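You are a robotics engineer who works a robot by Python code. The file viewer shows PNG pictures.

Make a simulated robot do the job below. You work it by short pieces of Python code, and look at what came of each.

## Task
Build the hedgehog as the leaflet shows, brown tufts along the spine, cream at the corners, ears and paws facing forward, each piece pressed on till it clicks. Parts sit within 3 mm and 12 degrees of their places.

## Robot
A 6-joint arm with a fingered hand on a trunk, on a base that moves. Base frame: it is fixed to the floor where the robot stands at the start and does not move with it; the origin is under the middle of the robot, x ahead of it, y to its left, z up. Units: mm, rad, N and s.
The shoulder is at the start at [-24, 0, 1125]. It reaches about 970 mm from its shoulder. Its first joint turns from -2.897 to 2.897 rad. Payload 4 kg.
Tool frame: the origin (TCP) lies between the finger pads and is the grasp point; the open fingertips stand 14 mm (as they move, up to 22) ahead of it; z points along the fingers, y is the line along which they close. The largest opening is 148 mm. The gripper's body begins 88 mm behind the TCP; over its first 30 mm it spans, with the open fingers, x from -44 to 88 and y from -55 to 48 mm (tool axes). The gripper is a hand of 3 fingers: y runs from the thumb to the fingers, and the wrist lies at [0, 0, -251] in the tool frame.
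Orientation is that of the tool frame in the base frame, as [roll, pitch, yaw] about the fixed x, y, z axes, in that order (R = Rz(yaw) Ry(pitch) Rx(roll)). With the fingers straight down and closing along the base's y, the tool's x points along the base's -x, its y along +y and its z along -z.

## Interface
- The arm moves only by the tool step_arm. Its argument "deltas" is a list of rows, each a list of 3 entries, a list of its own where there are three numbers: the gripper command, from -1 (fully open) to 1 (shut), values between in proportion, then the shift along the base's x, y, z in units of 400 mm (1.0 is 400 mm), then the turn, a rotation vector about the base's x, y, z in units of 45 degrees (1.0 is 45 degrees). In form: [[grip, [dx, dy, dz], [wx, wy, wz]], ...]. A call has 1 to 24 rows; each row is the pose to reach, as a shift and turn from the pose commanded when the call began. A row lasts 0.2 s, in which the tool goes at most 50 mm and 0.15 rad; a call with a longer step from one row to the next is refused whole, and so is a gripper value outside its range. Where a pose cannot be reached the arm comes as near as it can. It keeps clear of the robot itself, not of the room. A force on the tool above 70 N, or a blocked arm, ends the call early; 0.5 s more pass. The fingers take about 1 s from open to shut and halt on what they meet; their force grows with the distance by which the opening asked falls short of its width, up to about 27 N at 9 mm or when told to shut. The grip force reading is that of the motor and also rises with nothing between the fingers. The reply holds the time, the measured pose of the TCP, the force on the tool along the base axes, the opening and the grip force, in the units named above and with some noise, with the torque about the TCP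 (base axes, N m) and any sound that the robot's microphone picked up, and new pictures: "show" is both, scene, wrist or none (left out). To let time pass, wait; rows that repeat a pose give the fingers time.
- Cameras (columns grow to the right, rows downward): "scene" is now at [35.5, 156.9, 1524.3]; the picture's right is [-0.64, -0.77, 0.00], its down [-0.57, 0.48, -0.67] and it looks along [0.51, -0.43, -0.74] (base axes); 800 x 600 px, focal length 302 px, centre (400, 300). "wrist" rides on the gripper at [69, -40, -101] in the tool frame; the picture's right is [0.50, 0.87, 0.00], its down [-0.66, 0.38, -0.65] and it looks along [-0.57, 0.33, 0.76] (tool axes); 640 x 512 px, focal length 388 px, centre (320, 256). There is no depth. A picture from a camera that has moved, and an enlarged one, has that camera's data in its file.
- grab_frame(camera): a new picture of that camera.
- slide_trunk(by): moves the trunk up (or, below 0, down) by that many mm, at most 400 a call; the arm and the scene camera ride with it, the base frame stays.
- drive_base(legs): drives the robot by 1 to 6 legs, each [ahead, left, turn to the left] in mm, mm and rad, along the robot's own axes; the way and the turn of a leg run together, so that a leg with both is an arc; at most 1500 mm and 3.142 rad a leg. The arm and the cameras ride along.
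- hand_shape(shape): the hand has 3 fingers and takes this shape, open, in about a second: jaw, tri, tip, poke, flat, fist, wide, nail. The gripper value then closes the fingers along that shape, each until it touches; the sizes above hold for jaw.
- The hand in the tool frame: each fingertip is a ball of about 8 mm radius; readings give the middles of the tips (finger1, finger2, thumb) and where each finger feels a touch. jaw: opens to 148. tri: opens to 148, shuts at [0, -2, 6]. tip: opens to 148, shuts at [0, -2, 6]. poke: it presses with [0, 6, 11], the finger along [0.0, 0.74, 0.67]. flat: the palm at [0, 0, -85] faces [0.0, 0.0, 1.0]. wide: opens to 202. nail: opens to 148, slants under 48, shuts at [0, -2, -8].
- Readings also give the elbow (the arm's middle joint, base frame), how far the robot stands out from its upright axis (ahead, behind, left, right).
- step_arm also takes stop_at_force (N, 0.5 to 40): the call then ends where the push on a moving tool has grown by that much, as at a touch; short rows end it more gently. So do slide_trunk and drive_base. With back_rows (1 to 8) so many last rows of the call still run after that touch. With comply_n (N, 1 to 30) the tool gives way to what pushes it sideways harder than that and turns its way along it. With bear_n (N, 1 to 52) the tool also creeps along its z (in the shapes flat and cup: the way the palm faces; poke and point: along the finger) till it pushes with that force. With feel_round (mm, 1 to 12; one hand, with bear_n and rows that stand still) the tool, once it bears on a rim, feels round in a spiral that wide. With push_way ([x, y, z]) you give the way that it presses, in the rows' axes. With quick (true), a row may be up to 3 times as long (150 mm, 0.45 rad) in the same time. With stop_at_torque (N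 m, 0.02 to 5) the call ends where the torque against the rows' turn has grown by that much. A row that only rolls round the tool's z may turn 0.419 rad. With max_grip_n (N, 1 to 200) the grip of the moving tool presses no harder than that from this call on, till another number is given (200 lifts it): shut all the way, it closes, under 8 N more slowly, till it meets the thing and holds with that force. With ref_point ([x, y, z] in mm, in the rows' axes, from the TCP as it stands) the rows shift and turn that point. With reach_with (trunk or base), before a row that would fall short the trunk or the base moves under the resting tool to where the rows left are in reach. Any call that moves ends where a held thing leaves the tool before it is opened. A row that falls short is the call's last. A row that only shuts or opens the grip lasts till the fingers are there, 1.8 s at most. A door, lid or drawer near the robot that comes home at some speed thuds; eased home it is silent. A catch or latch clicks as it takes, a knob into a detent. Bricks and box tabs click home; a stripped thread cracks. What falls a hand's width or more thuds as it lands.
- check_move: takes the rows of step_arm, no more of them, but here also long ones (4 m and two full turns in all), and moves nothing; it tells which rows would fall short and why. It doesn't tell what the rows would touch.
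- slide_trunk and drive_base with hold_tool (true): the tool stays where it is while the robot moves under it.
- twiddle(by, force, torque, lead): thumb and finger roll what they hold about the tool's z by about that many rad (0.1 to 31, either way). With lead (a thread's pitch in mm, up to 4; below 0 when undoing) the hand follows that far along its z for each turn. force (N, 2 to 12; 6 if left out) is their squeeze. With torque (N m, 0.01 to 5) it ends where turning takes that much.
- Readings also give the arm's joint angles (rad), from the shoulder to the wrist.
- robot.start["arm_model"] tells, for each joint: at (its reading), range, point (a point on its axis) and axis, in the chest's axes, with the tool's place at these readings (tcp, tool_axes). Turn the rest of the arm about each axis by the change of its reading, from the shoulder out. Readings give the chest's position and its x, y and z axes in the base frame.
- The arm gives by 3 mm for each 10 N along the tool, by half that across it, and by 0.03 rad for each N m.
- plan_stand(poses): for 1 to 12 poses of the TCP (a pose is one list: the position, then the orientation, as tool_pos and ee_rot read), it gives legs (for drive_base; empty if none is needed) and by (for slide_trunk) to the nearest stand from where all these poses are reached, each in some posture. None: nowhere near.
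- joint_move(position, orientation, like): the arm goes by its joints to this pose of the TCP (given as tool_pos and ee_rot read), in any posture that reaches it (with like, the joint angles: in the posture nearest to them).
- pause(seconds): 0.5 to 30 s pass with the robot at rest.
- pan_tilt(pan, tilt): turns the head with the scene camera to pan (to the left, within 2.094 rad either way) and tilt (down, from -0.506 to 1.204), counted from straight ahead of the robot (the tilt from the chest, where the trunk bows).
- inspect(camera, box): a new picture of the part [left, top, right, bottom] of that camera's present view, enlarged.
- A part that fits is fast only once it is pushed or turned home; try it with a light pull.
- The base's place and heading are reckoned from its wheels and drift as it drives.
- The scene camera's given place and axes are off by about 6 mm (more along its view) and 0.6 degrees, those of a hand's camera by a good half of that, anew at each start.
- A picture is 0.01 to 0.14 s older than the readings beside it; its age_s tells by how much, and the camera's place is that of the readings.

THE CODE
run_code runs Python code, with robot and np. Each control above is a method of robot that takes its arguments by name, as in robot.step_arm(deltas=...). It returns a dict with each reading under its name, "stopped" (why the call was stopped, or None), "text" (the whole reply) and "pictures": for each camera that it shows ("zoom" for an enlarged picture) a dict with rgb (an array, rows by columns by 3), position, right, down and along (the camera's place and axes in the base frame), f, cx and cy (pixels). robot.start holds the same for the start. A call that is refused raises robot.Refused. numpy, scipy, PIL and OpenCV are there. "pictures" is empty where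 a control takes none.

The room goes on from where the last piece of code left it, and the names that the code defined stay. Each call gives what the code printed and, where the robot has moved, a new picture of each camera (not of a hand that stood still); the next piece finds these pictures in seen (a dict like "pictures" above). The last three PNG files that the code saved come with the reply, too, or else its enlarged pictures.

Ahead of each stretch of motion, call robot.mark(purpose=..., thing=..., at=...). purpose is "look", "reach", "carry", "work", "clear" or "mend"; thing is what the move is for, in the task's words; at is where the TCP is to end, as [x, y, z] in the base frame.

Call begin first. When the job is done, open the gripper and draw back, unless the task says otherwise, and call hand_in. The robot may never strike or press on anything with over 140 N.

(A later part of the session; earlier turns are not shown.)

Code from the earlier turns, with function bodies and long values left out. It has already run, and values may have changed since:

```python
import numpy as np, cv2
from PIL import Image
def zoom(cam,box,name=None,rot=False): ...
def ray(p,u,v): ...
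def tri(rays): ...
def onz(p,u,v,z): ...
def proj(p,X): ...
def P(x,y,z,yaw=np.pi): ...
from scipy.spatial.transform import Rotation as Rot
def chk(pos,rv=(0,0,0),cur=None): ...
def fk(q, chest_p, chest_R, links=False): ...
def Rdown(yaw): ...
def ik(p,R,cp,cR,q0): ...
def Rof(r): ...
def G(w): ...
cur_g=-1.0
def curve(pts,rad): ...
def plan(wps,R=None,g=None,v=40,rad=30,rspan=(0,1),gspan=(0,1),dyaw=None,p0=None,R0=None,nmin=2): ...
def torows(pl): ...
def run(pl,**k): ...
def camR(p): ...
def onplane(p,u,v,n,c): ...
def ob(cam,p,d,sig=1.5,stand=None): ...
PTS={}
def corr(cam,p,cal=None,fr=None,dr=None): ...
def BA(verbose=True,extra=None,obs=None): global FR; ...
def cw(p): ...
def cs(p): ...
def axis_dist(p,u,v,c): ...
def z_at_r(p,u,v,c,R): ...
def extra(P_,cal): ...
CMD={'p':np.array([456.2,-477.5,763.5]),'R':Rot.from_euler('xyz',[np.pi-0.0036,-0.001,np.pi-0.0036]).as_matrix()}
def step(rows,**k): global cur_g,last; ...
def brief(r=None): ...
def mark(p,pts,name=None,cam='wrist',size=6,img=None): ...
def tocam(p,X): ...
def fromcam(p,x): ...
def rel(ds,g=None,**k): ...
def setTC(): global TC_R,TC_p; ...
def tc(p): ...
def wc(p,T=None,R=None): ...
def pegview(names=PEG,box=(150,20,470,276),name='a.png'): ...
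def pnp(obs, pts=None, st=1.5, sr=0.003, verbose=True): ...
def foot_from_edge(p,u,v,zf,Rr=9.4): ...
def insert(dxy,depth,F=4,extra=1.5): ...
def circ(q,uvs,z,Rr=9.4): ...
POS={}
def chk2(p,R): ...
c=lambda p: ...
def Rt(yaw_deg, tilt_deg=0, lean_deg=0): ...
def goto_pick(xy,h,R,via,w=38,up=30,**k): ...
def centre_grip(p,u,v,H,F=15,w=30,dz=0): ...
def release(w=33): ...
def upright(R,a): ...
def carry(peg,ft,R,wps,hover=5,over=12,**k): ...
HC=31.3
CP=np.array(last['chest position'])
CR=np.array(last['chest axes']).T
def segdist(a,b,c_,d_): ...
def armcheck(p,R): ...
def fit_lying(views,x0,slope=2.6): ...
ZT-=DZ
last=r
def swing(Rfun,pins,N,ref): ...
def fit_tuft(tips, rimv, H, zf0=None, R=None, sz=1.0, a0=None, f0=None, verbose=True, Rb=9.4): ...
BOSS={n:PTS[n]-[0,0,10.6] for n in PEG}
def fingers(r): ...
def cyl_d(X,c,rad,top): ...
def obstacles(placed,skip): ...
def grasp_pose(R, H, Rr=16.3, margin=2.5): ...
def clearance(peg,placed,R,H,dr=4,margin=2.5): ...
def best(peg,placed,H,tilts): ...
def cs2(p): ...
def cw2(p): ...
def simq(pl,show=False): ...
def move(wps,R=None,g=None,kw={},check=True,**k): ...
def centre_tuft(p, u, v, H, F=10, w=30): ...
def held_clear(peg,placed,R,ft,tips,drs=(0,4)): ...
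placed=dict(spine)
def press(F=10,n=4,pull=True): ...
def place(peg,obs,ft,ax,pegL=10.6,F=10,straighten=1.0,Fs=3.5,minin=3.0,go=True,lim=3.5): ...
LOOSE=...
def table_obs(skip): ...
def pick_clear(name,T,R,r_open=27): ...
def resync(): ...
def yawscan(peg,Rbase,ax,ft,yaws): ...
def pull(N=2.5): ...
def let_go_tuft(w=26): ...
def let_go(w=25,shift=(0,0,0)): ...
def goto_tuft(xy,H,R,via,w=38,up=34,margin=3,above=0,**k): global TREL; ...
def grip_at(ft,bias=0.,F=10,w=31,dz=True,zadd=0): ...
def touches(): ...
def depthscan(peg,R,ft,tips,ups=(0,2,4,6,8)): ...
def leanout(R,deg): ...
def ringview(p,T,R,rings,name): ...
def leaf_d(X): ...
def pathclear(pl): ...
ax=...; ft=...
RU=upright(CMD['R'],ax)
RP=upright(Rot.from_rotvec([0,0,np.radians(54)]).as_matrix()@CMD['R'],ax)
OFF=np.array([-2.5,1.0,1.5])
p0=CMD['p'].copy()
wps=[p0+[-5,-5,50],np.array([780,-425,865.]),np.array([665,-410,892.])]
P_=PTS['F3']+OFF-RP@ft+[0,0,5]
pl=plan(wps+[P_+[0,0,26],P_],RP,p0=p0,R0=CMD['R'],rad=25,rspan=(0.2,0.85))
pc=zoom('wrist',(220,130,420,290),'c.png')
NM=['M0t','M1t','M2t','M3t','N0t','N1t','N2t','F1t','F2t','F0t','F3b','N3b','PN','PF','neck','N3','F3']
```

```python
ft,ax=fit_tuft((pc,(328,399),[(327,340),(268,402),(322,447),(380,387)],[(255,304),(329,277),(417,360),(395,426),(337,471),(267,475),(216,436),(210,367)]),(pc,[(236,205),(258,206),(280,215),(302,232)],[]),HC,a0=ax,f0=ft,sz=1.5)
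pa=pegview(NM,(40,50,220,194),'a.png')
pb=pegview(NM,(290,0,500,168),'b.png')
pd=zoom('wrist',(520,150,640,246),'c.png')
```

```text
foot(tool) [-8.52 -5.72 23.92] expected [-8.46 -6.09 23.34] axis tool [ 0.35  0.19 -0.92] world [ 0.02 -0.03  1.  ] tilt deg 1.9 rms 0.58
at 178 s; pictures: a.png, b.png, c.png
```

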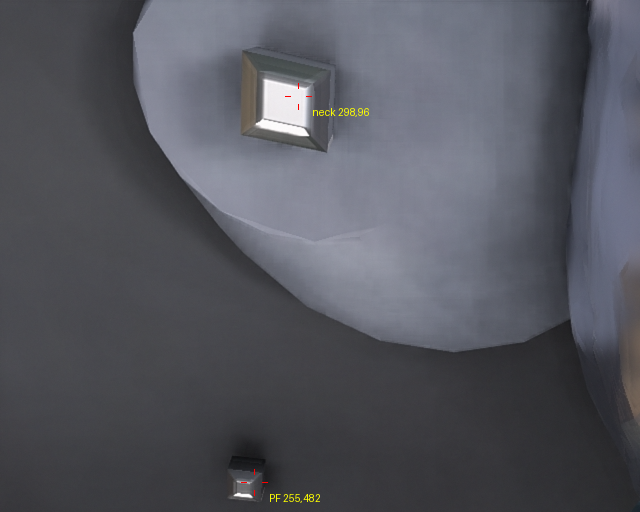

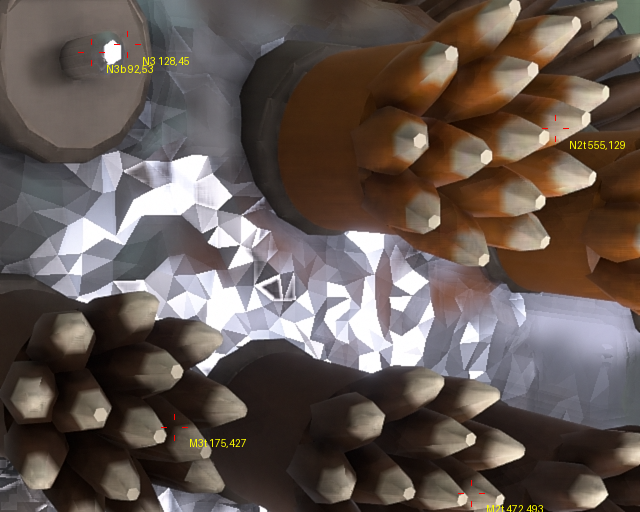

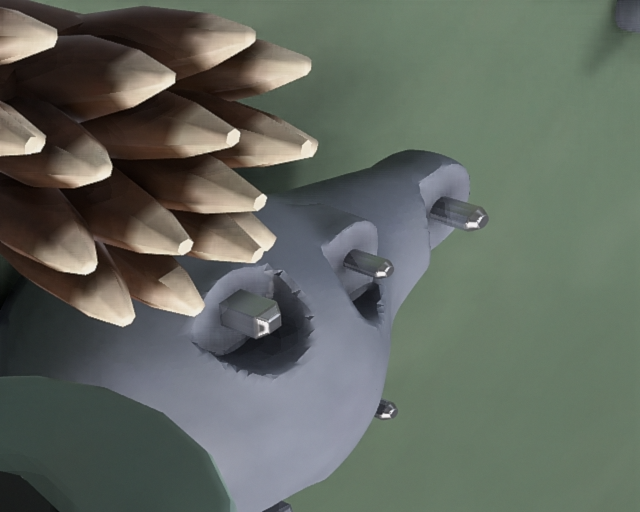

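```python
obs=[(pa,{'neck':(284,103),'PF':(244,488)}),(pb,{'N3':(113,51),'M3t':(160,436),'N2t':(544,137),'M2t':(462,501)})]
viewW=pnp(obs,st=2.,sr=0.005);vW1=pd;vW2=pa;vW3=zoom('wrist',(66,20,174,106));vW4=zoom('wrist',(56,140,164,226))
h=place('F3',obs,ft,ax,straighten=0.5,F=8);print(h)
pc=zoom('wrist',(220,130,420,290),'a.png')
```

```text
pnp dT [-0.94  1.42 -0.3 ] dR [-1.48 -1.02 -0.45] res px [-0.6   0.43 -0.02  0.21  2.48  0.05  0.28  0.1  -0.55 -1.08 -1.46  0.33]
pnp dT [-0.94  1.42 -0.3 ] dR [-1.48 -1.02 -0.45] res px [-0.6   0.43 -0.02  0.21  2.48  0.05  0.28  0.1  -0.55 -1.08 -1.46  0.33]
to peg [ 0.92 -1.88 -4.23] OFF now [-1.56 -0.42  1.8 ]
clock=180.3 | tool_pos=[618.4, -372.8, 846.9] | ee_rot=[2.92, -0.364, 2.899] | wrist_force=[0.0, -0.6, 2.6] | moment=[0.02, 0.02, -0.01] | gripper_width=19.3 | finger_force=2.6 | fingertips=[[14.1, 7.9, 4.6], [-14.9, 9.1, 4.1], [0.2, -16.4, 6.6]] | joint angles=[-0.065, 0.4, 0.0, 1.857, 0.368, 1.009, -1.466]
   stopped: None {'touch': [[10.3, 4.1, 3.2], [-10.4, 4.7, 6.1], [-0.7, -10.5, 5.5]]}
went 13.3 of 14.8
clock=181.4 | tool_pos=[619.3, -374.0, 844.2] | ee_rot=[2.921, -0.36, 2.9] | wrist_force=[0.5, 1.4, 5.8] | moment=[-0.02, 0.0, -0.03] | gripper_width=19.7 | finger_force=3.9 | fingertips=[[13.5, 7.6, 6.1], [-13.5, 8.9, 5.5], [0.2, -16.4, 6.6]] | joint angles=[-0.065, 0.405, 0.0, 1.857, 0.368, 1.004, -1.468]
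   stopped: None {'mean force': [-0.48, 0.93, 3.99], 'touch': [[9.8, 5.2, 2.8], [-10.1, 4.8, 4.9], [-1.3, -11.3, 6.3]], 'heard': 'snap'}
pull [-0.42, 0.89, -2.25] [-0.5, 1.3, -2.5] [618.6, -372.9, 845.5] None 18.9 None
snap
at 183 s; pictures: scene, wrist, a.png
```

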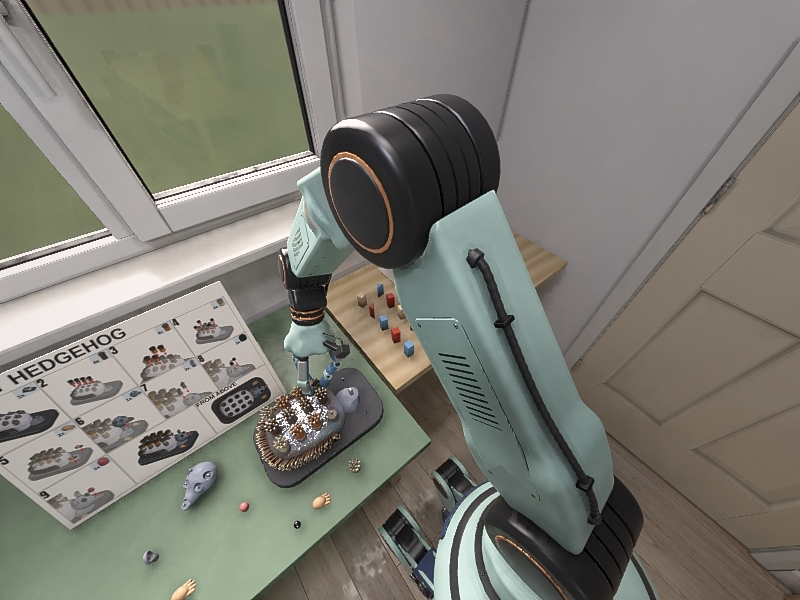

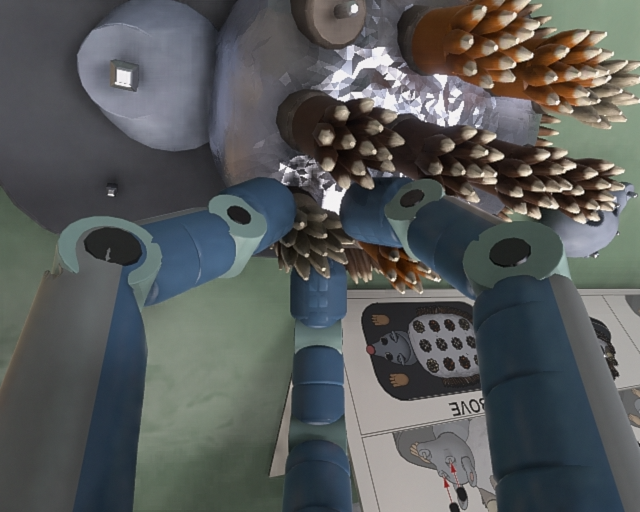

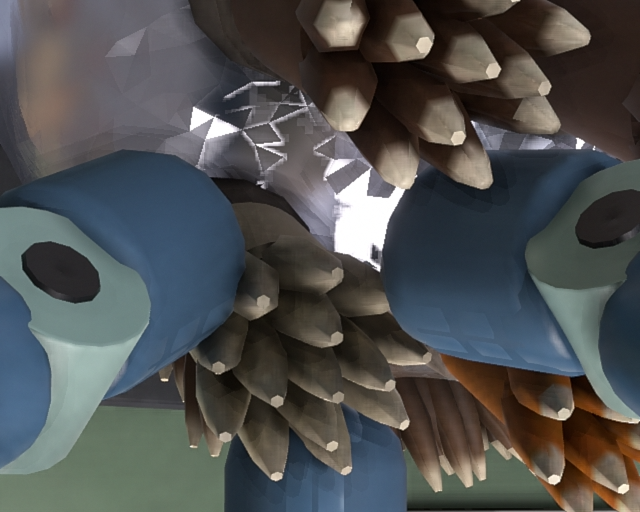

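```python
placed['F3']=HC;LOOSE.pop('cC');PTS['F3t']=BOSS['F3']+[0,0,HC]
let_go(26,(1.2,-1.0,1.5))
print(last['text'])
print(CP,CR)
Tp=BOSS['N3']+[0,0,26]
def tryik(p,R,cp):
    best=None
    for q0 in (last['joint angles'],[0,0.2,0,2.3,0,0.5,0],[-0.5,0.3,0,2.2,0.8,0.6,-1.],[-0.5,0.3,0,2.2,-0.8,0.6,1.]):
        q,e=ik(np.array(p,float),R,cp,CR,np.array(q0,float))
        if best is None or (e<1 and best[1]>=1) or (e<1 and q[5]>0>best[0][5]): best=(q,e)
    return best
for dx,dz in ((0,0),(0,-60),(0,-120),(-60,0),(-100,0),(-130,0),(-60,-60)):
    for yw in (72,192,312):
        q,e=tryik(Tp,Rt(yw,23,222),CP+[dx,0,dz]);print(dx,dz,yw,q,round(e,1))
```

```text
clock=183.7 | tool_pos=[621.7, -373.7, 846.2] | ee_rot=[2.92, -0.364, 2.899] | wrist_force=[0.0, -0.2, 0.1] | moment=[-0.01, -0.01, 0.0] | gripper_width=24.8 | finger_force=0.0 | fingertips=[[17.8, 10.4, 5.7], [-18.0, 10.2, 5.9], [-0.8, -21.3, 5.3]] | joint angles=[-0.063, 0.4, 0.0, 1.852, 0.367, 1.012, -1.464]
clock: 183.7
tool_pos: [621.7, -373.7, 846.2]
ee_rot: [2.92, -0.364, 2.899]
wrist_force: [0.0, -0.2, 0.1]
moment: [-0.01, -0.01, 0.0]
gripper_width: 24.8
finger_force: 0.0
shape: jaw
fingertips: [[17.8, 10.4, 5.7], [-18.0, 10.2, 5.9], [-0.8, -21.3, 5.3]]
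joint angles: [-0.063, 0.4, 0.0, 1.852, 0.367, 1.012, -1.464]
elbow: [437.8, -466.3, 1313.4]
joints allow a turn about the tool's z of: [4.363, -1.396]
trunk travel left (down, up): [-175.0, 142.0]
robot x, y, heading: [241.3, -478.6, 0.002]
stands out: [508.0, 313.0, 358.0, 260.0]
chest position: [171.6, -479.2, 1029.3]
chest axes: [[0.9823, 0.004, -0.1875], [-0.004, 1.0, 0.0], [0.1875, 0.0007, 0.9823]]
head pan, tilt: [-0.7, 0.84]
[ 171.9 -479.3 1031.2] [[ 0.98 -0.    0.19]
 [ 0.    1.    0.  ]
 [-0.19 -0.    0.98]]
0 0 72 [-0.16  0.03  0.    2.55  1.38  0.19 -0.87] 0.0
0 0 192 [-0.16  0.03  0.    2.55  1.38  0.19 -2.97] 0.0
0 0 312 [-0.16  0.03  0.    2.55  1.38  0.19  1.22] 0.0
0 -60 72 [-0.17 -0.15  0.    2.5   0.61  0.32 -0.08] 0.0
0 -60 192 [-0.17 -0.15  0.    2.5   0.61  0.32 -2.18] 0.0
0 -60 312 [-0.17 -0.15  0.    2.5   0.61  0.32  2.01] 0.0
0 -120 72 [-0.17 -0.29  0.    2.41  0.37  0.51  0.19] 0.0
0 -120 192 [-0.17 -0.29  0.    2.41  0.37  0.51 -1.9 ] 0.0
0 -120 312 [-0.17 -0.29  0.    2.41  0.37  0.51  2.28] 0.0
-60 0 72 [-0.13  0.13  0.    2.37  1.03  0.23 -0.54] 0.0
-60 0 192 [-0.13  0.13  0.    2.37  1.03  0.23 -2.64] 0.0
-60 0 312 [-0.13  0.13  0.    2.37  1.03  0.23  1.55] 0.0
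-100 0 72 [-0.12  0.2   0.    2.24  0.86  0.28 -0.38] 0.0
-100 0 192 [-0.12  0.2   0.    2.24  0.86  0.28 -2.47] 0.0
-100 0 312 [-0.12  0.2   0.    2.24  0.86  0.28  1.72] 0.0
-130 0 72 [-0.11  0.25  0.    2.14  0.76  0.31 -0.28] 0.0
-130 0 192 [-0.11  0.25  0.    2.14  0.76  0.31 -2.37] 0.0
-130 0 312 [-0.11  0.25  0.    2.14  0.76  0.31  1.82] 0.0
-60 -60 72 [-0.13 -0.02  0.    2.32  0.58  0.37 -0.07] 0.0
-60 -60 192 [-0.13 -0.02  0.    2.32  0.58  0.37 -2.16] 0.0
-60 -60 312 [-0.13 -0.02  0.    2.32  0.58  0.37  2.03] 0.0
at 184 s; pictures: scene, wrist
```

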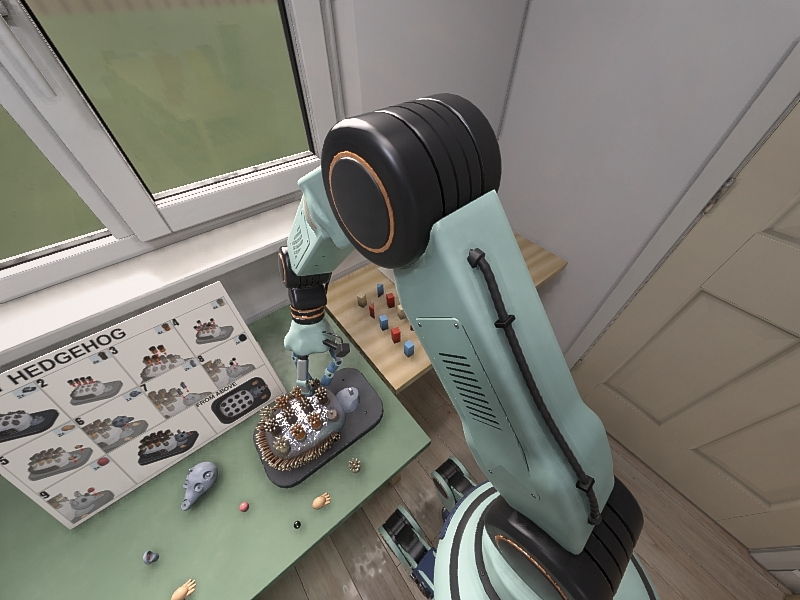

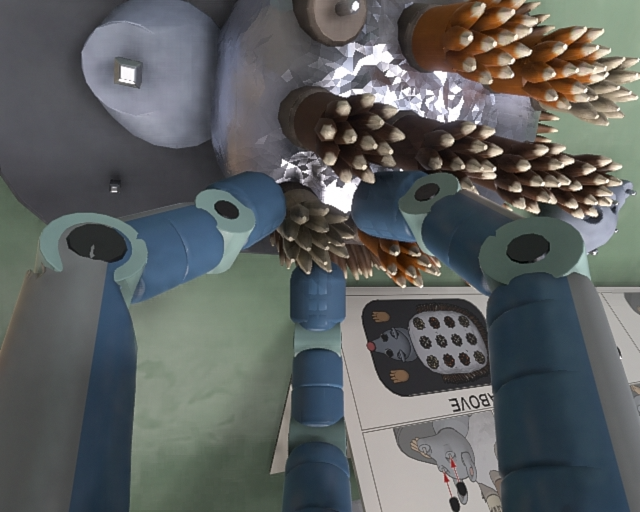

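```python
def pose(p,R): return [float(x) for x in p]+[float(x) for x in Rot.from_matrix(R).as_euler('xyz')]
def chk3(p,R):
    d=(np.array(p)-CMD['p'])/400;rv=Rot.from_matrix(R@CMD['R'].T).as_rotvec()/(np.pi/4)
    return robot.check_move(deltas=[[cur_g,list(map(float,d)),list(map(float,rv))]])['text']
Tp=BOSS['N3']+[0,0,26]
for yw in (72,192):
    print(yw,chk3(Tp,Rt(yw,24,222)));print(chk3(Tp+[0,0,40],Rt(yw,24,222)))
    print(robot.plan_stand(poses=[pose(Tp,Rt(yw,24,222)),pose(Tp+[0,0,40],Rt(yw,24,222))])['text'])
for ld in (90,120,150,180,222,260,300,330,0,45):
    R_=Rt(ld-150,28,ld);TREL,r_,hs=grasp_pose(R_,HC,margin=-2);T_=np.r_[POS['cA'],ZT]+TREL
    print(ld,pick_clear('cA',T_,R_)[0][:2],tryik(T_,R_,CP),tryik(T_,R_,CP+[-100,0,0]))
```

```text
72 every row is in reach
fingertips at the last pose, as now bent (base frame): [[568.0, -356.0, 848.0], [558.0, -388.0, 835.0], [534.0, -361.0, 835.0]]
every row is in reach
fingertips at the last pose, as now bent (base frame): [[568.0, -356.0, 888.0], [558.0, -388.0, 875.0], [534.0, -361.0, 875.0]]
legs: []
by: 0.0
192 every row is in reach
fingertips at the last pose, as now bent (base frame): [[534.0, -360.0, 835.0], [568.0, -356.0, 848.0], [559.0, -388.0, 835.0]]
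every row is in reach
fingertips at the last pose, as now bent (base frame): [[534.0, -360.0, 875.0], [568.0, -356.0, 888.0], [559.0, -388.0, 875.0]]
legs: []
by: 0.0
90 [(1.6, 'body'), (5.7, 'N2')] (array([-0.74,  0.46,  0.  ,  2.32, -0.76,  0.73, -2.2 ]), np.float64(1.5592449304581323e-13)) (array([-0.59,  0.54,  0.  ,  2.07, -0.72,  0.82, -2.45]), np.float64(3.447485809210926e-13))
120 [(20.1, 'N1'), (24.2, 'paw1')] (array([-0.84,  0.43,  0.  ,  2.49, -1.21,  0.65, -2.17]), np.float64(1.7980381544656553e-13)) (array([-0.64,  0.47,  0.  ,  2.26, -1.14,  0.67, -2.49]), np.float64(1.5971412951789646e-13))
150 [(16.2, 'paw1'), (26.6, 'body')] (array([-0.86,  0.43,  0.  ,  2.57,  1.59, -0.63,  0.84]), np.float64(22.314717124430366)) (array([-0.61,  0.41,  0.  ,  2.45,  1.39, -0.55,  0.75]), np.float64(1.7232919620874986e-13))
180 [(18.5, 'body'), (27.5, 'paw1')] (array([-0.75,  0.38,  0.  ,  2.57,  1.4 , -0.49,  0.41]), np.float64(57.89492704702618)) (array([-0.47,  0.37,  0.  ,  2.57,  0.66, -0.49,  0.83]), np.float64(4.462381489416865))
222 [(25.6, 'body'), (29.9, 'body')] (array([-0.21,  0.31,  0.  ,  2.57,  1.95,  0.24, -1.46]), np.float64(65.70391408326445)) (array([-0.15,  0.35,  0.  ,  2.57,  2.57,  0.44, -2.1 ]), np.float64(1.5999715410756639))
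260 [(28.1, 'body'), (39.7, 'paw1')] (array([-0.01,  0.36,  0.  ,  2.57,  1.52,  0.49, -1.87]), np.float64(23.64507599418239)) (array([-0.01,  0.4 ,  0.  ,  2.38,  1.43,  0.48, -1.71]), np.float64(2.0365005843181092e-13))
300 [(-6.9, 'body'), (8.0, 'N3')] (array([-0.06,  0.38,  0.  ,  2.44,  0.9 ,  0.55, -1.86]), np.float64(1.7965367512076115e-13)) (array([-0.04,  0.49,  0.  ,  2.12,  0.68,  0.71, -1.6 ]), np.float64(1.3405962435107345e-13))
330 [(-14.6, 'body'), (-4.6, 'body')] (array([-0.17,  0.43,  0.  ,  2.28,  0.45,  0.68, -1.81]), np.float64(2.0644442873522898e-13)) (array([-0.13,  0.55,  0.  ,  1.95,  0.35,  0.88, -1.72]), np.float64(9.697524254019625e-14))
0 [(-12.8, 'N2'), (-7.8, 'N3')] (array([-0.31,  0.47,  0.  ,  2.19,  0.13,  0.77, -1.89]), np.float64(2.884555121446827e-13)) (array([-0.25,  0.6 ,  0.  ,  1.85,  0.09,  0.99, -1.9 ]), np.float64(1.3303154154840955e-11))
45 [(-14.6, 'body'), (-2.8, 'N1')] (array([-0.54,  0.49,  0.  ,  2.18, -0.28,  0.81, -2.08]), np.float64(2.0443101100629167e-13)) (array([-0.43,  0.6 ,  0.  ,  1.87, -0.28,  0.99, -2.22]), np.float64(5.264252129692198e-12))
at 184 s; pictures: scene, wrist
```

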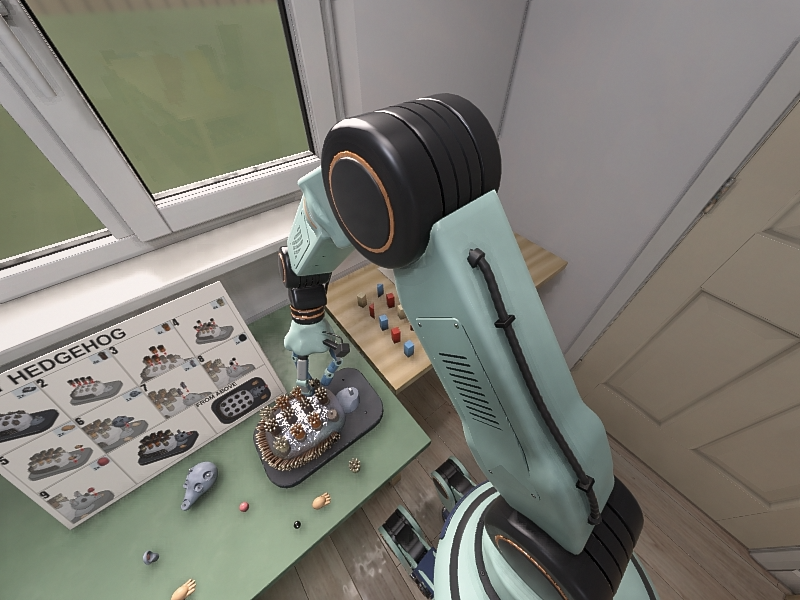

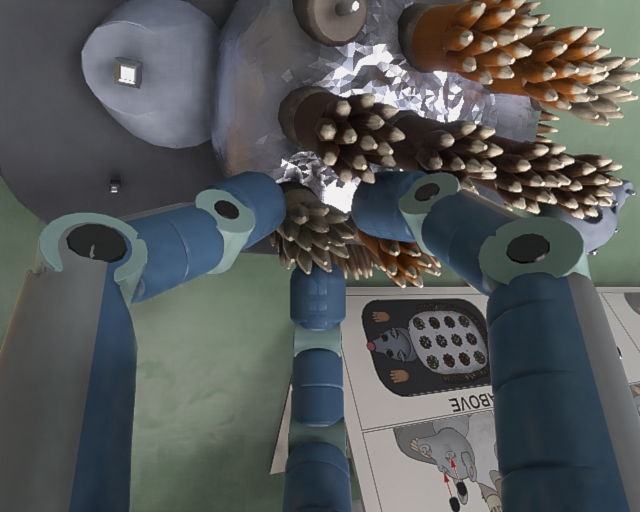

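```python
robot.mark(purpose='reach',thing='cream tuft',at=[459.,-356.,761.])
p0=CMD['p'].copy()
r=move([p0+[1,-1,56]],Rt(150,24,300),G(30),rspan=(0.6,1),gspan=(0.6,1),check=False);brief()
pre_drive=(CMD['p'].copy(),dict(last))
r=robot.drive_base(legs=[[-120,0,0]]);last=r;brief();print(r['robot x, y, heading'],r['chest position'])
CP=np.array(r['chest position']);CR=np.array(r['chest axes']).T
```

```text
clock=185.3 | tool_pos=[621.1, -374.0, 903.3] | ee_rot=[2.919, -0.357, 2.656] | wrist_force=[-1.0, -0.1, 0.1] | moment=[0.02, 0.0, 0.0] | gripper_width=29.1 | finger_force=0.0 | fingertips=[[19.4, 11.2, 5.9], [-19.8, 11.2, 6.7], [0.0, -23.2, 6.0]] | joint angles=[-0.033, 0.257, 0.0, 1.895, 0.422, 1.042, -1.269]
clock=186.8 | tool_pos=[502.3, -376.1, 904.7] | ee_rot=[2.921, -0.357, 2.66] | wrist_force=[-1.1, -0.6, -0.7] | moment=[0.01, -0.02, 0.01] | gripper_width=29.1 | finger_force=0.1 | fingertips=[[19.4, 11.2, 5.9], [-19.8, 11.2, 6.7], [0.0, -23.2, 6.0]] | joint angles=[-0.033, 0.258, 0.0, 1.894, 0.422, 1.044, -1.271]
[120.5, -481.5, 0.01] [53.7, -480.9, 1030.8]
at 187 s; pictures: scene, wrist
```

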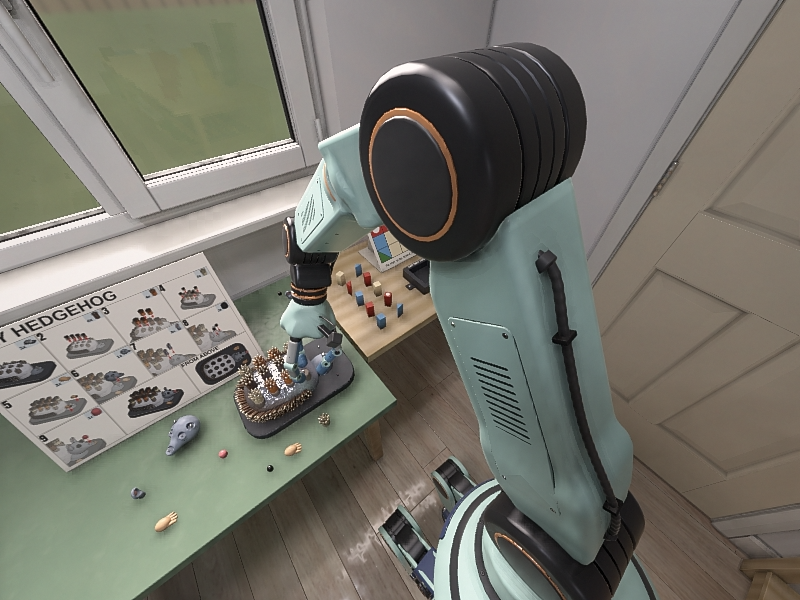

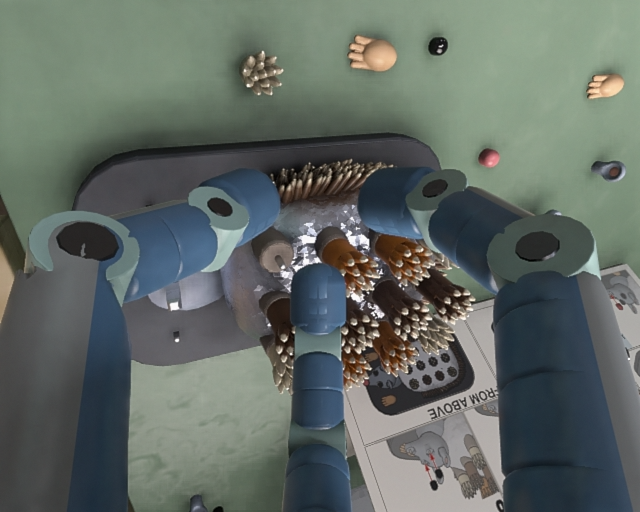

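```python
CMD['p']=np.array(last['tool_pos']);CMD['R']=Rof(last)
NM=['M0t','M1t','M2t','M3t','N0t','N1t','N2t','F1t','F2t','F0t','F3t','N3b','PN','PF','neck','N3']
pa=pegview(NM,(130,190,310,350),'a.png')
pb=pegview(NM,(330,220,490,348),'b.png')
vX1=zoom('wrist',(230,10,460,120),'c.png')
vX2=zoom('wrist',(320,10,428,96));vX3=zoom('wrist',(545,45,640,121));vX4=zoom('wrist',(555,135,640,203));vX5=zoom('wrist',(435,115,543,201));vX6=zoom('wrist',(390,5,498,91))
```

```text
at 187 s; pictures: a.png, b.png, c.png
```

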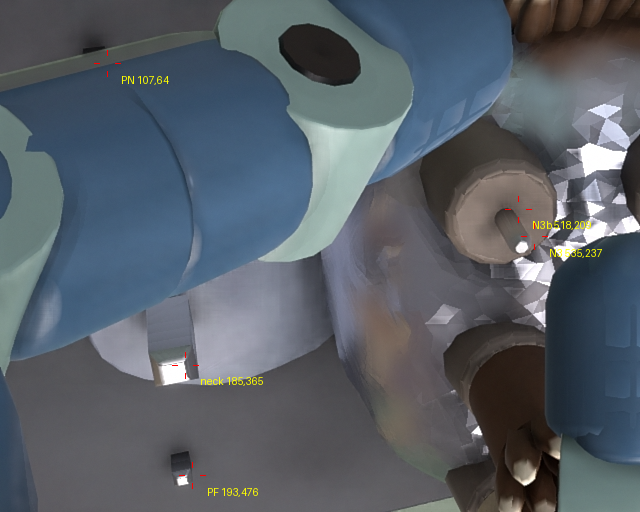

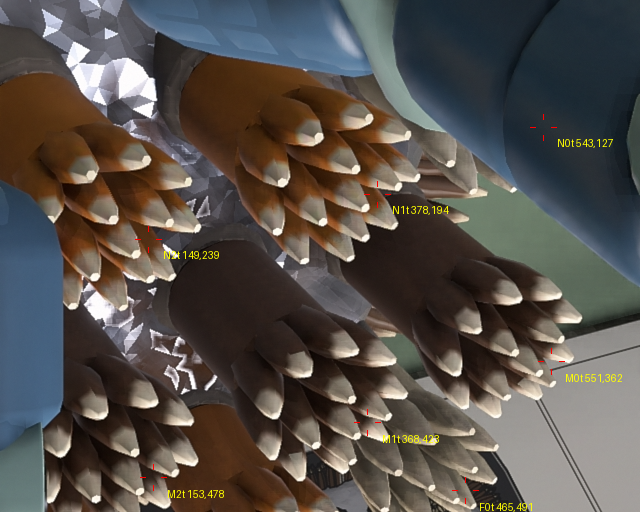

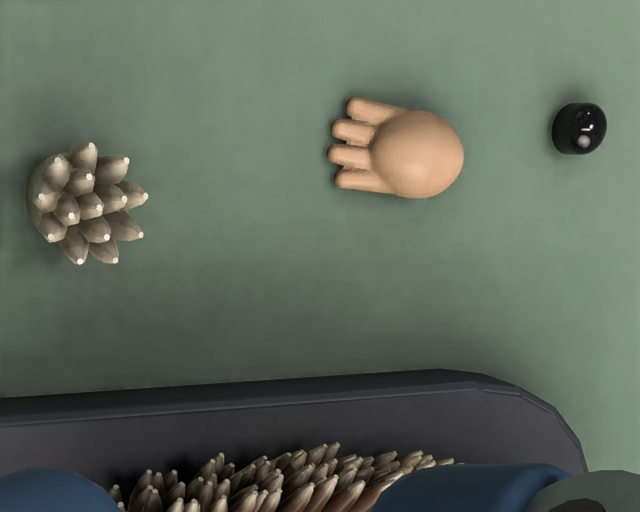

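```python
obs=[(pa,{'neck':(174,374),'PF':(182,481),'N3':(521,247)}),(pb,{'N2t':(135,253),'N1t':(363,208),'M1t':(353,431),'M0t':(540,373),'M2t':(139,491)})]
viewX=pnp(obs,st=4.,sr=0.008);print('OFF',CMD['p']-viewX[0])
q=wc(vX1,*viewX);c=onz(q,99,207,ZT+HC);print('cA',c,POS['cA'])
POS['cA']=c[:2];OFF=CMD['p']-viewX[0]
for yw,ld in ((100,250),(105,255),(95,245)):
    RF=Rt(yw,28,ld);TREL,r_,hs=grasp_pose(RF,HC,margin=-2);T_=np.r_[POS['cA'],ZT]+TREL
    print(yw,pick_clear('cA',T_,RF),tryik(T_+OFF,RF,CP),chk2(T_+OFF,RF))
Image.fromarray(vX2['rgb']).save('a.png');Image.fromarray(vX3['rgb']).save('b.png');Image.fromarray(vX4['rgb']).save('c.png')
```

```text
pnp dT [-1.49  2.35 -0.9 ] dR [ 1.84 -6.03 -1.6 ] res px [-0.64 -0.37  0.74  0.57  1.48 -0.25 -1.27  0.04  0.99 -1.54  1.27  3.33 -1.67 -1.07 -0.47 -0.61]
OFF [-1.01 -1.35  2.4 ]
cA [ 461.27 -355.24  766.85] [ 459.5 -356. ]
100 ([(33.6, 'body'), (38.3, 'body'), (41.0, 'paw1')], np.float64(5.1)) (array([-0.03,  0.39,  0.  ,  2.38,  1.6 ,  0.44, -1.7 ]), np.float64(1.5183749295564956e-13)) every row is in reach
105 ([(29.9, 'body'), (40.0, 'paw1'), (40.7, 'body')], np.float64(5.1)) (array([-0.02,  0.4 ,  0.  ,  2.35,  1.46,  0.47, -1.65]), np.float64(1.4045113630847732e-13)) every row is in reach
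95 ([(34.9, 'body'), (36.0, 'body'), (42.2, 'paw1')], np.float64(5.1)) (array([-0.04,  0.38,  0.  ,  2.41,  1.75,  0.43, -1.76]), np.float64(2.66505592851024e-13)) every row is in reach
at 187 s; pictures: scene, wrist, a.png, b.png, c.png
```

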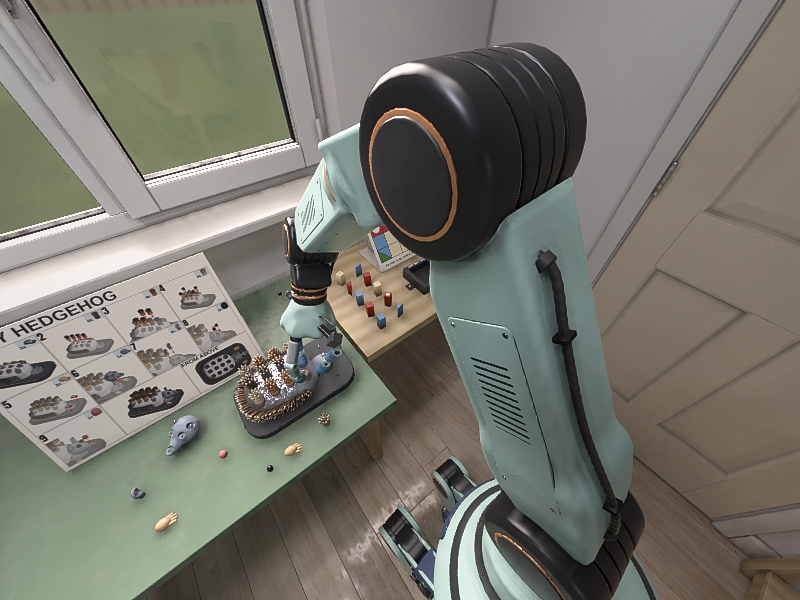

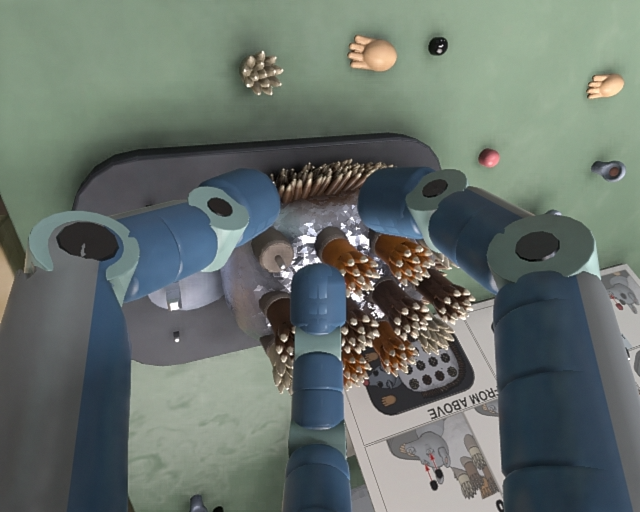

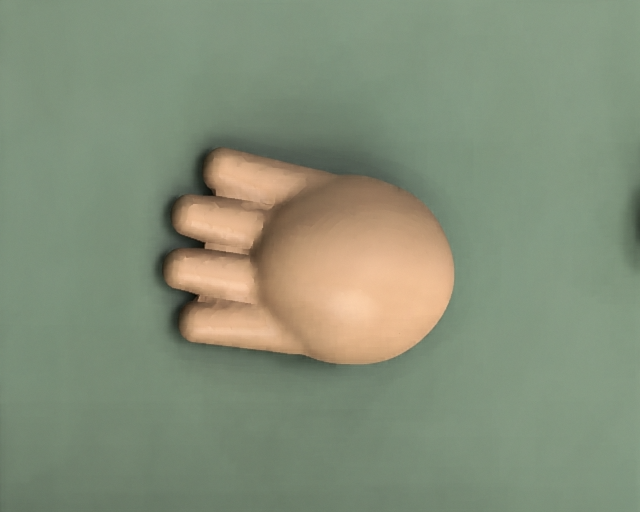

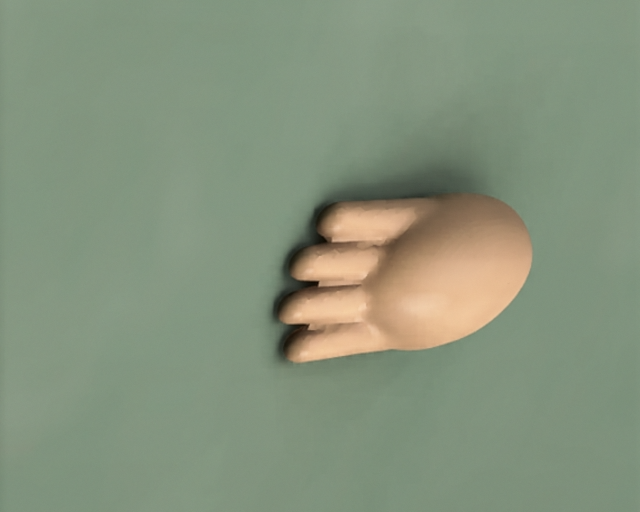

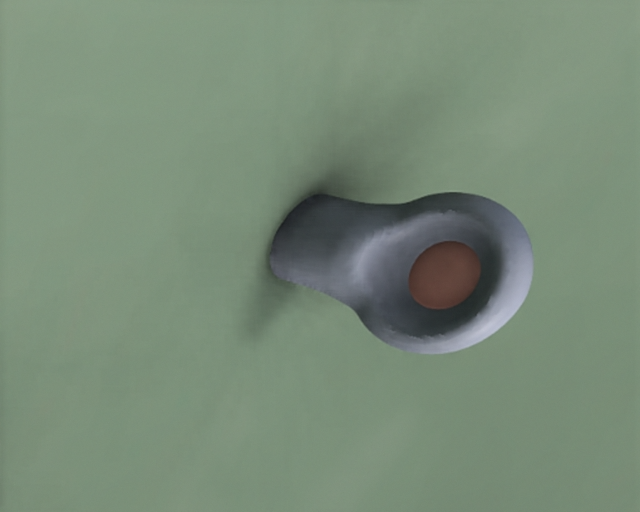

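```python
RF=Rt(102,28,252)
r=goto_tuft(POS['cA'],HC,RF,[np.array([468,-359,870.])],margin=-2,above=0,rad=25,rspan=(0.0,0.75),gspan=(0.0,0.5))
pc=zoom('wrist',(220,130,420,290),'a.png')
```

```text
rows 11 max err 0.0 min|q6| 0.45 q4 max 2.38 q7 -1.68 -1.18 max step 0.23 end [-0.03  0.39  0.    2.37  1.55  0.45 -1.68]
clock=189.4 | tool_pos=[460.7, -358.8, 761.5] | ee_rot=[2.879, -0.421, 1.837] | wrist_force=[0.4, 0.4, -0.2] | moment=[0.01, 0.0, 0.01] | gripper_width=36.6 | finger_force=0.1 | fingertips=[[22.8, 13.0, 5.9], [-23.3, 13.3, 5.8], [-0.2, -27.0, 5.4]] | joint angles=[-0.024, 0.398, 0.0, 2.368, 1.557, 0.457, -1.693]
at 189 s; pictures: scene, wrist, a.png
```

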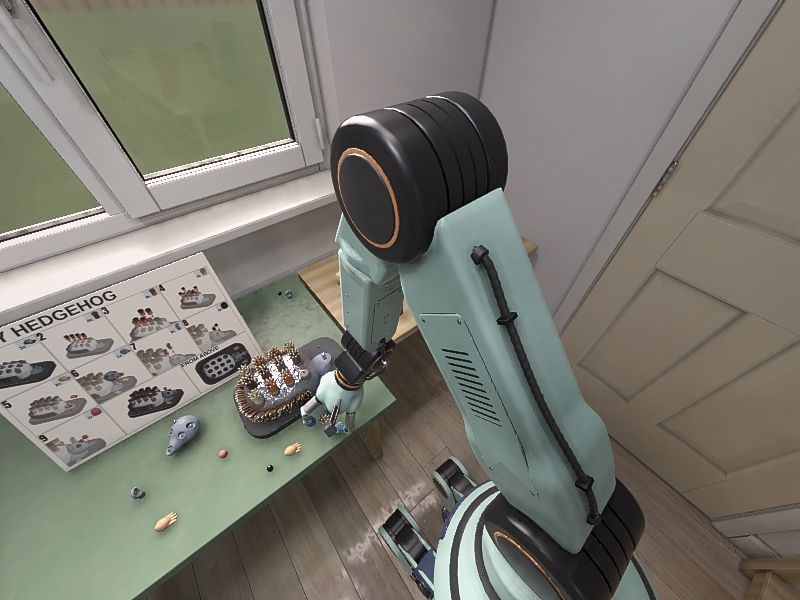

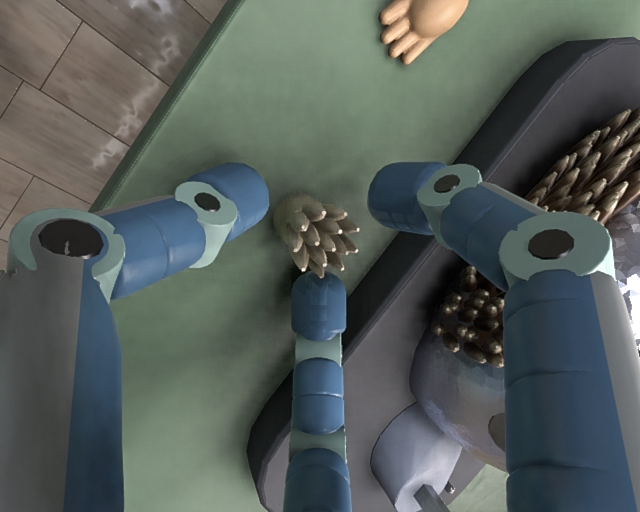

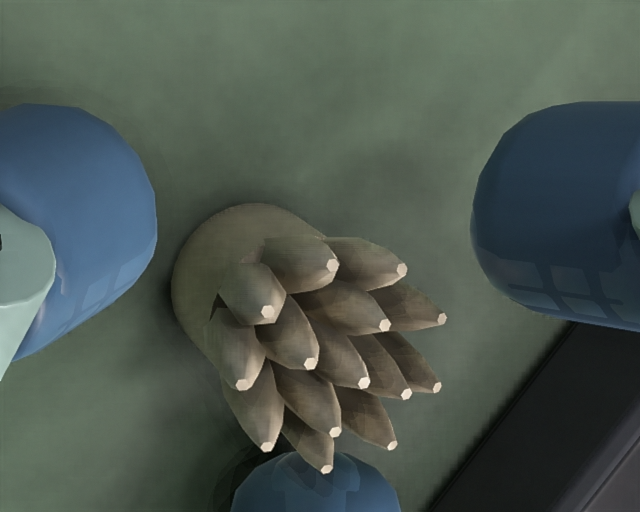

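```python
R=CMD['R'];f0=-R.T@(TREL)
ft,ax=fit_tuft((pc,(364,383),[(384,325),(310,363),(335,431),(406,394)],[(267,311),(332,264),(402,269),(442,319),(437,387),(392,445),(327,468),(267,446),(241,384)]),(pc,[(255,203),(215,216),(185,245),(171,285),(182,328),(298,216)],[]),HC,f0=f0,sz=1.5)
print(R@ft+TREL)
viewY=(np.r_[POS['cA'],ZT]-R@ft,R.copy());vY1=zoom('wrist',(370,0,478,86))
if np.linalg.norm(R@ft+TREL)<4:
    ft=grip_at(ft,bias=1.5,F=8)
    r=rel([[0,0,3],[0,0,9]],max_grip_n=3.5);brief()
    pc=zoom('wrist',(220,130,420,290),'a.png')
```

```text
foot(tool) [-7.66 -4.85 23.56] expected [-9.28 -5.36 23.16] axis tool [ 0.41  0.23 -0.88] world [-0.    0.01  1.  ] tilt deg 0.3 rms 0.63
[0.16 1.69 0.43]
centre by [0.63 3.11 0.43]
clock=191.3 | tool_pos=[460.6, -355.1, 763.0] | ee_rot=[2.879, -0.421, 1.838] | wrist_force=[-0.1, 0.1, 0.3] | moment=[0.01, -0.02, 0.05] | gripper_width=17.8 | finger_force=6.3 | fingertips=[[14.7, 7.5, 6.0], [-14.8, 8.2, 5.3], [0.1, -16.8, 6.0]] | joint angles=[-0.033, 0.396, 0.0, 2.365, 1.553, 0.454, -1.681]
   stopped: None {'mean force': [-0.1, 0.35, 0.09], 'touch': [[8.4, 6.4, 4.9], [-8.5, 4.9, 6.4], [-1.4, -10.3, 6.1]]}
clock=192.2 | tool_pos=[460.7, -354.9, 771.7] | ee_rot=[2.879, -0.421, 1.838] | wrist_force=[0.3, 0.1, 0.4] | moment=[0.03, -0.04, -0.02] | gripper_width=17.1 | finger_force=3.9 | fingertips=[[14.7, 7.7, 5.7], [-14.8, 8.2, 5.3], [0.1, -16.8, 6.0]] | joint angles=[-0.033, 0.37, 0.0, 2.368, 1.504, 0.456, -1.627]
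   stopped: None {'touch': [[9.2, 5.6, 6.5], [-10.3, 4.8, 7.0], [-1.5, -10.8, 6.3]]}
at 192 s; pictures: scene, wrist, a.png
```

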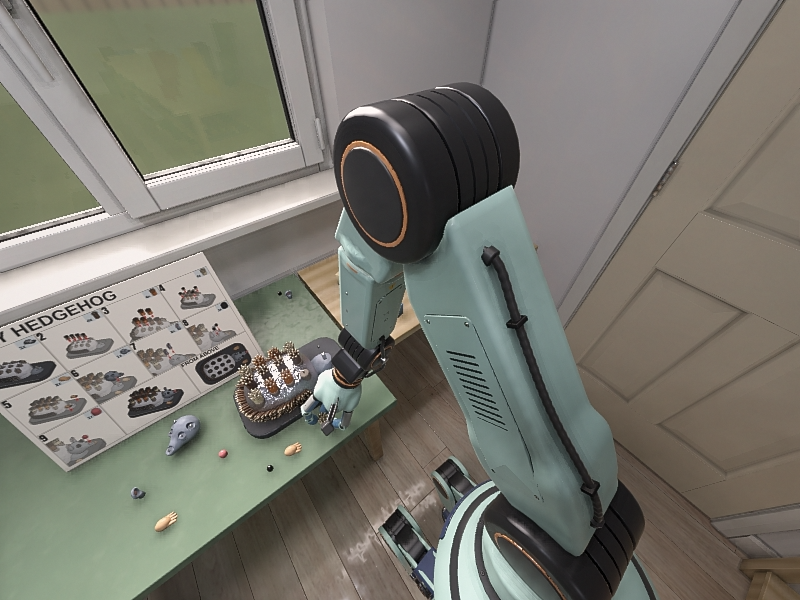

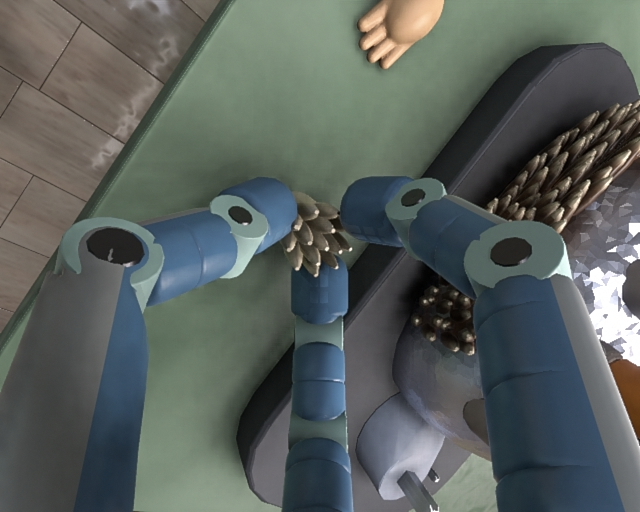

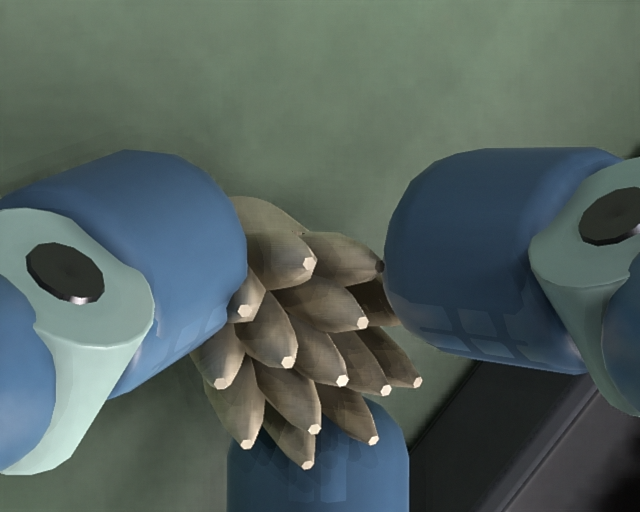

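```python
ft,ax=fit_tuft((pc,(342,381),[(362,322),(288,362),(314,429),(386,390)],[(244,311),(309,263),(381,266),(418,382),(374,440),(307,465),(247,444),(220,383)]),(pc,[(236,196),(258,198),(280,208),(298,222)],[]),HC,a0=ax,f0=ft,sz=4)
RU=upright(CMD['R'],ax)
print('lean',np.degrees(np.arccos(-RU[2,2])),np.degrees(np.arctan2(-RU[1,2],-RU[0,2])))
def tipheights(ft,ax,tips):
    v=np.array(tips)-ft;h=v@ax;return h.round(1),np.linalg.norm(v-h[:,None]*ax,axis=1).round(1)
print(tipheights(ft,ax,last['fingertips']))
print('cC',tipheights(np.array([-8.46,-6.09,23.34]),np.array([.37,.21,-.905]),[[14.0,8.0,5.9],[-15.7,9.3,5.8],[0.2,-16.4,6.6]]))
print('cD',tipheights(np.array([1.59,8.88,23.03]),np.array([0,-.374,-.927]),[[15.0,9.8,5.2],[-15.1,8.2,5.4],[0.3,-15.7,4.5]]))
for dy in (-38,-33,-28,-23):
    R_=upright(Rot.from_rotvec([0,0,np.radians(dy)]).as_matrix()@CMD['R'],ax)
    print(dy,depthscan('N3',R_,ft,last['fingertips'],ups=(0,3)),tryik(PTS['N3']+OFF-R_@ft,R_,CP))
```

```text
foot(tool) [-7.96 -6.34 24.37] expected [-10.43  -6.02  22.46] axis tool [ 0.39  0.22 -0.89] world [-0.01 -0.02  1.  ] tilt deg 1.4 rms 0.66
lean 26.562451131828517 -108.18220347234906
(array([28.6, 17.7, 17.2]), array([15.5, 17.6, 14.7]))
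cC (array([27.1, 16.4, 16.2]), array([16.6, 18.1, 14.1]))
cD (array([16.2, 16.6, 26.4]), array([15.4, 17.7, 15.9]))
-38 [(0, -0.0, 'M3'), (3, 0.5, 'M3')] (array([-0.12,  0.18,  0.  ,  2.25,  1.03,  0.21, -0.41]), np.float64(4.446789949060681e-13))
-33 [(0, 1.6, 'M3'), (3, 2.0, 'M3')] (array([-0.1 ,  0.19,  0.  ,  2.23,  1.03,  0.27, -0.5 ]), np.float64(2.5154564360634874e-13))
-28 [(0, 3.3, 'M3'), (3, 3.6, 'M3')] (array([-0.07,  0.2 ,  0.  ,  2.21,  1.01,  0.33, -0.58]), np.float64(1.8306908976740604e-13))
-23 [(0, 3.5, 'N2'), (3, 3.9, 'N2')] (array([-0.05,  0.21,  0.  ,  2.19,  0.98,  0.38, -0.64]), np.float64(1.349453617446005e-13))
at 192 s; pictures: none, as the robot has not moved
```

```python
RP=upright(Rot.from_rotvec([0,0,np.radians(-26)]).as_matrix()@CMD['R'],ax)
p0=CMD['p'].copy()
r=carry('N3',ft,RP,[np.array([475,-365,850.]),np.array([515,-378,888.])],hover=5,over=22,rad=22,rspan=(0.2,0.85))
pc=zoom('wrist',(220,130,420,290),'c.png')
pn=pegview(NM,(0,0,640,512),'a.png')
```

```text
rows 7 max err 0.0 min|q6| 0.36 q4 max 2.37 q7 -1.54 -0.51 max step 0.29 end [-0.07  0.19  0.    2.2   0.97  0.36 -0.57]
clock=194.0 | tool_pos=[550.0, -373.2, 860.9] | ee_rot=[2.894, -0.394, 1.378] | wrist_force=[0.0, -0.4, 0.3] | moment=[-0.03, -0.03, -0.03] | gripper_width=18.1 | finger_force=3.2 | fingertips=[[14.7, 7.7, 5.7], [-14.8, 8.2, 5.3], [0.1, -16.8, 6.0]] | joint angles=[-0.068, 0.192, 0.0, 2.197, 0.958, 0.353, -0.565]
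   stopped: None {'touch': [[8.6, 6.1, 6.1], [-9.9, 4.8, 7.5], [-1.3, -10.9, 5.8]]}
at 194 s; pictures: scene, wrist, c.png, a.png
```

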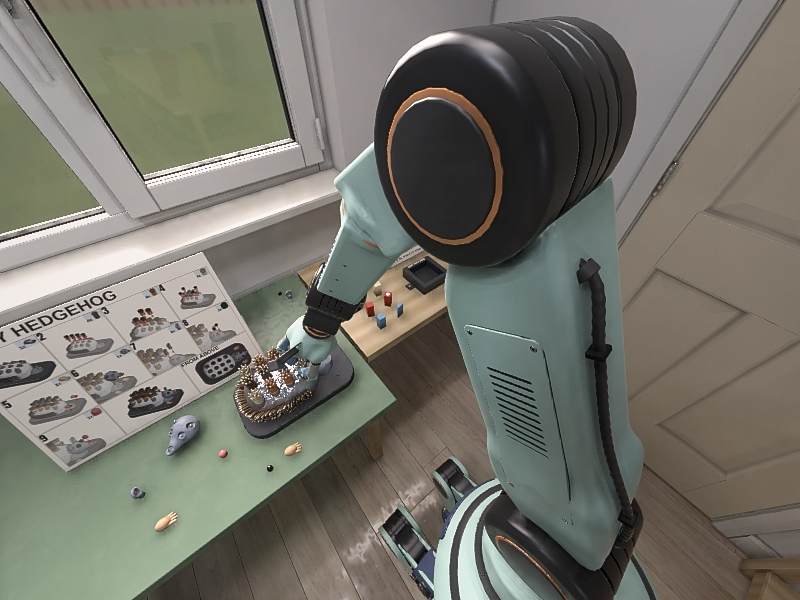

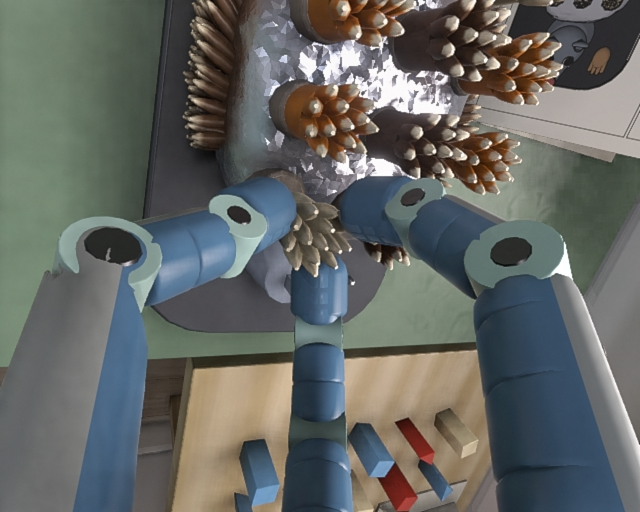

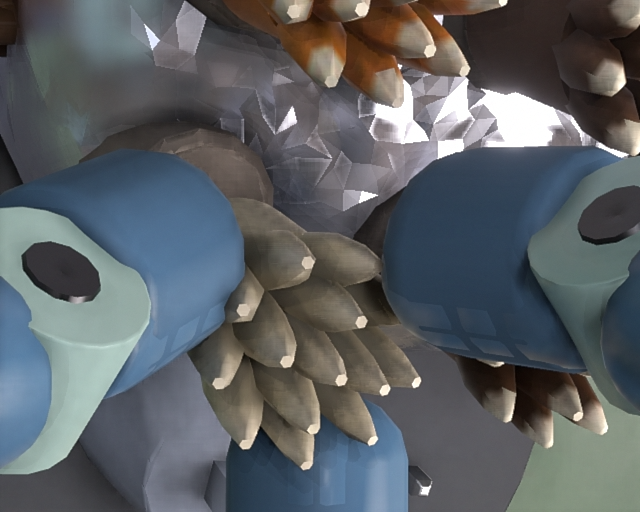

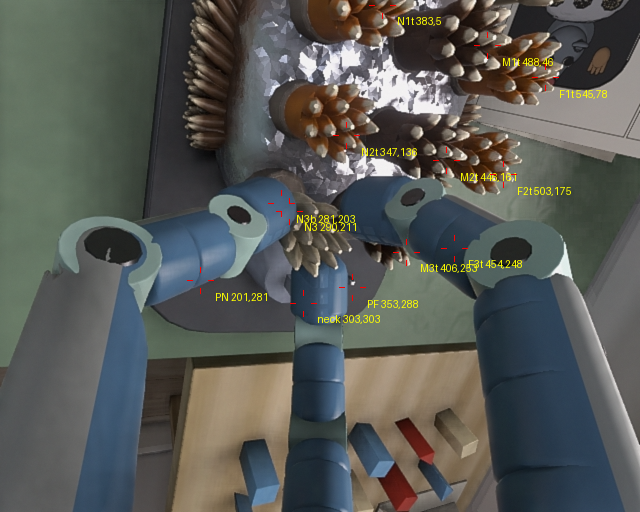

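```python
pa=pegview(NM,(300,70,480,214),'a.png')
pb=pegview(NM,(420,0,580,200),'b.png')
```

```text
at 194 s; pictures: a.png, b.png
```

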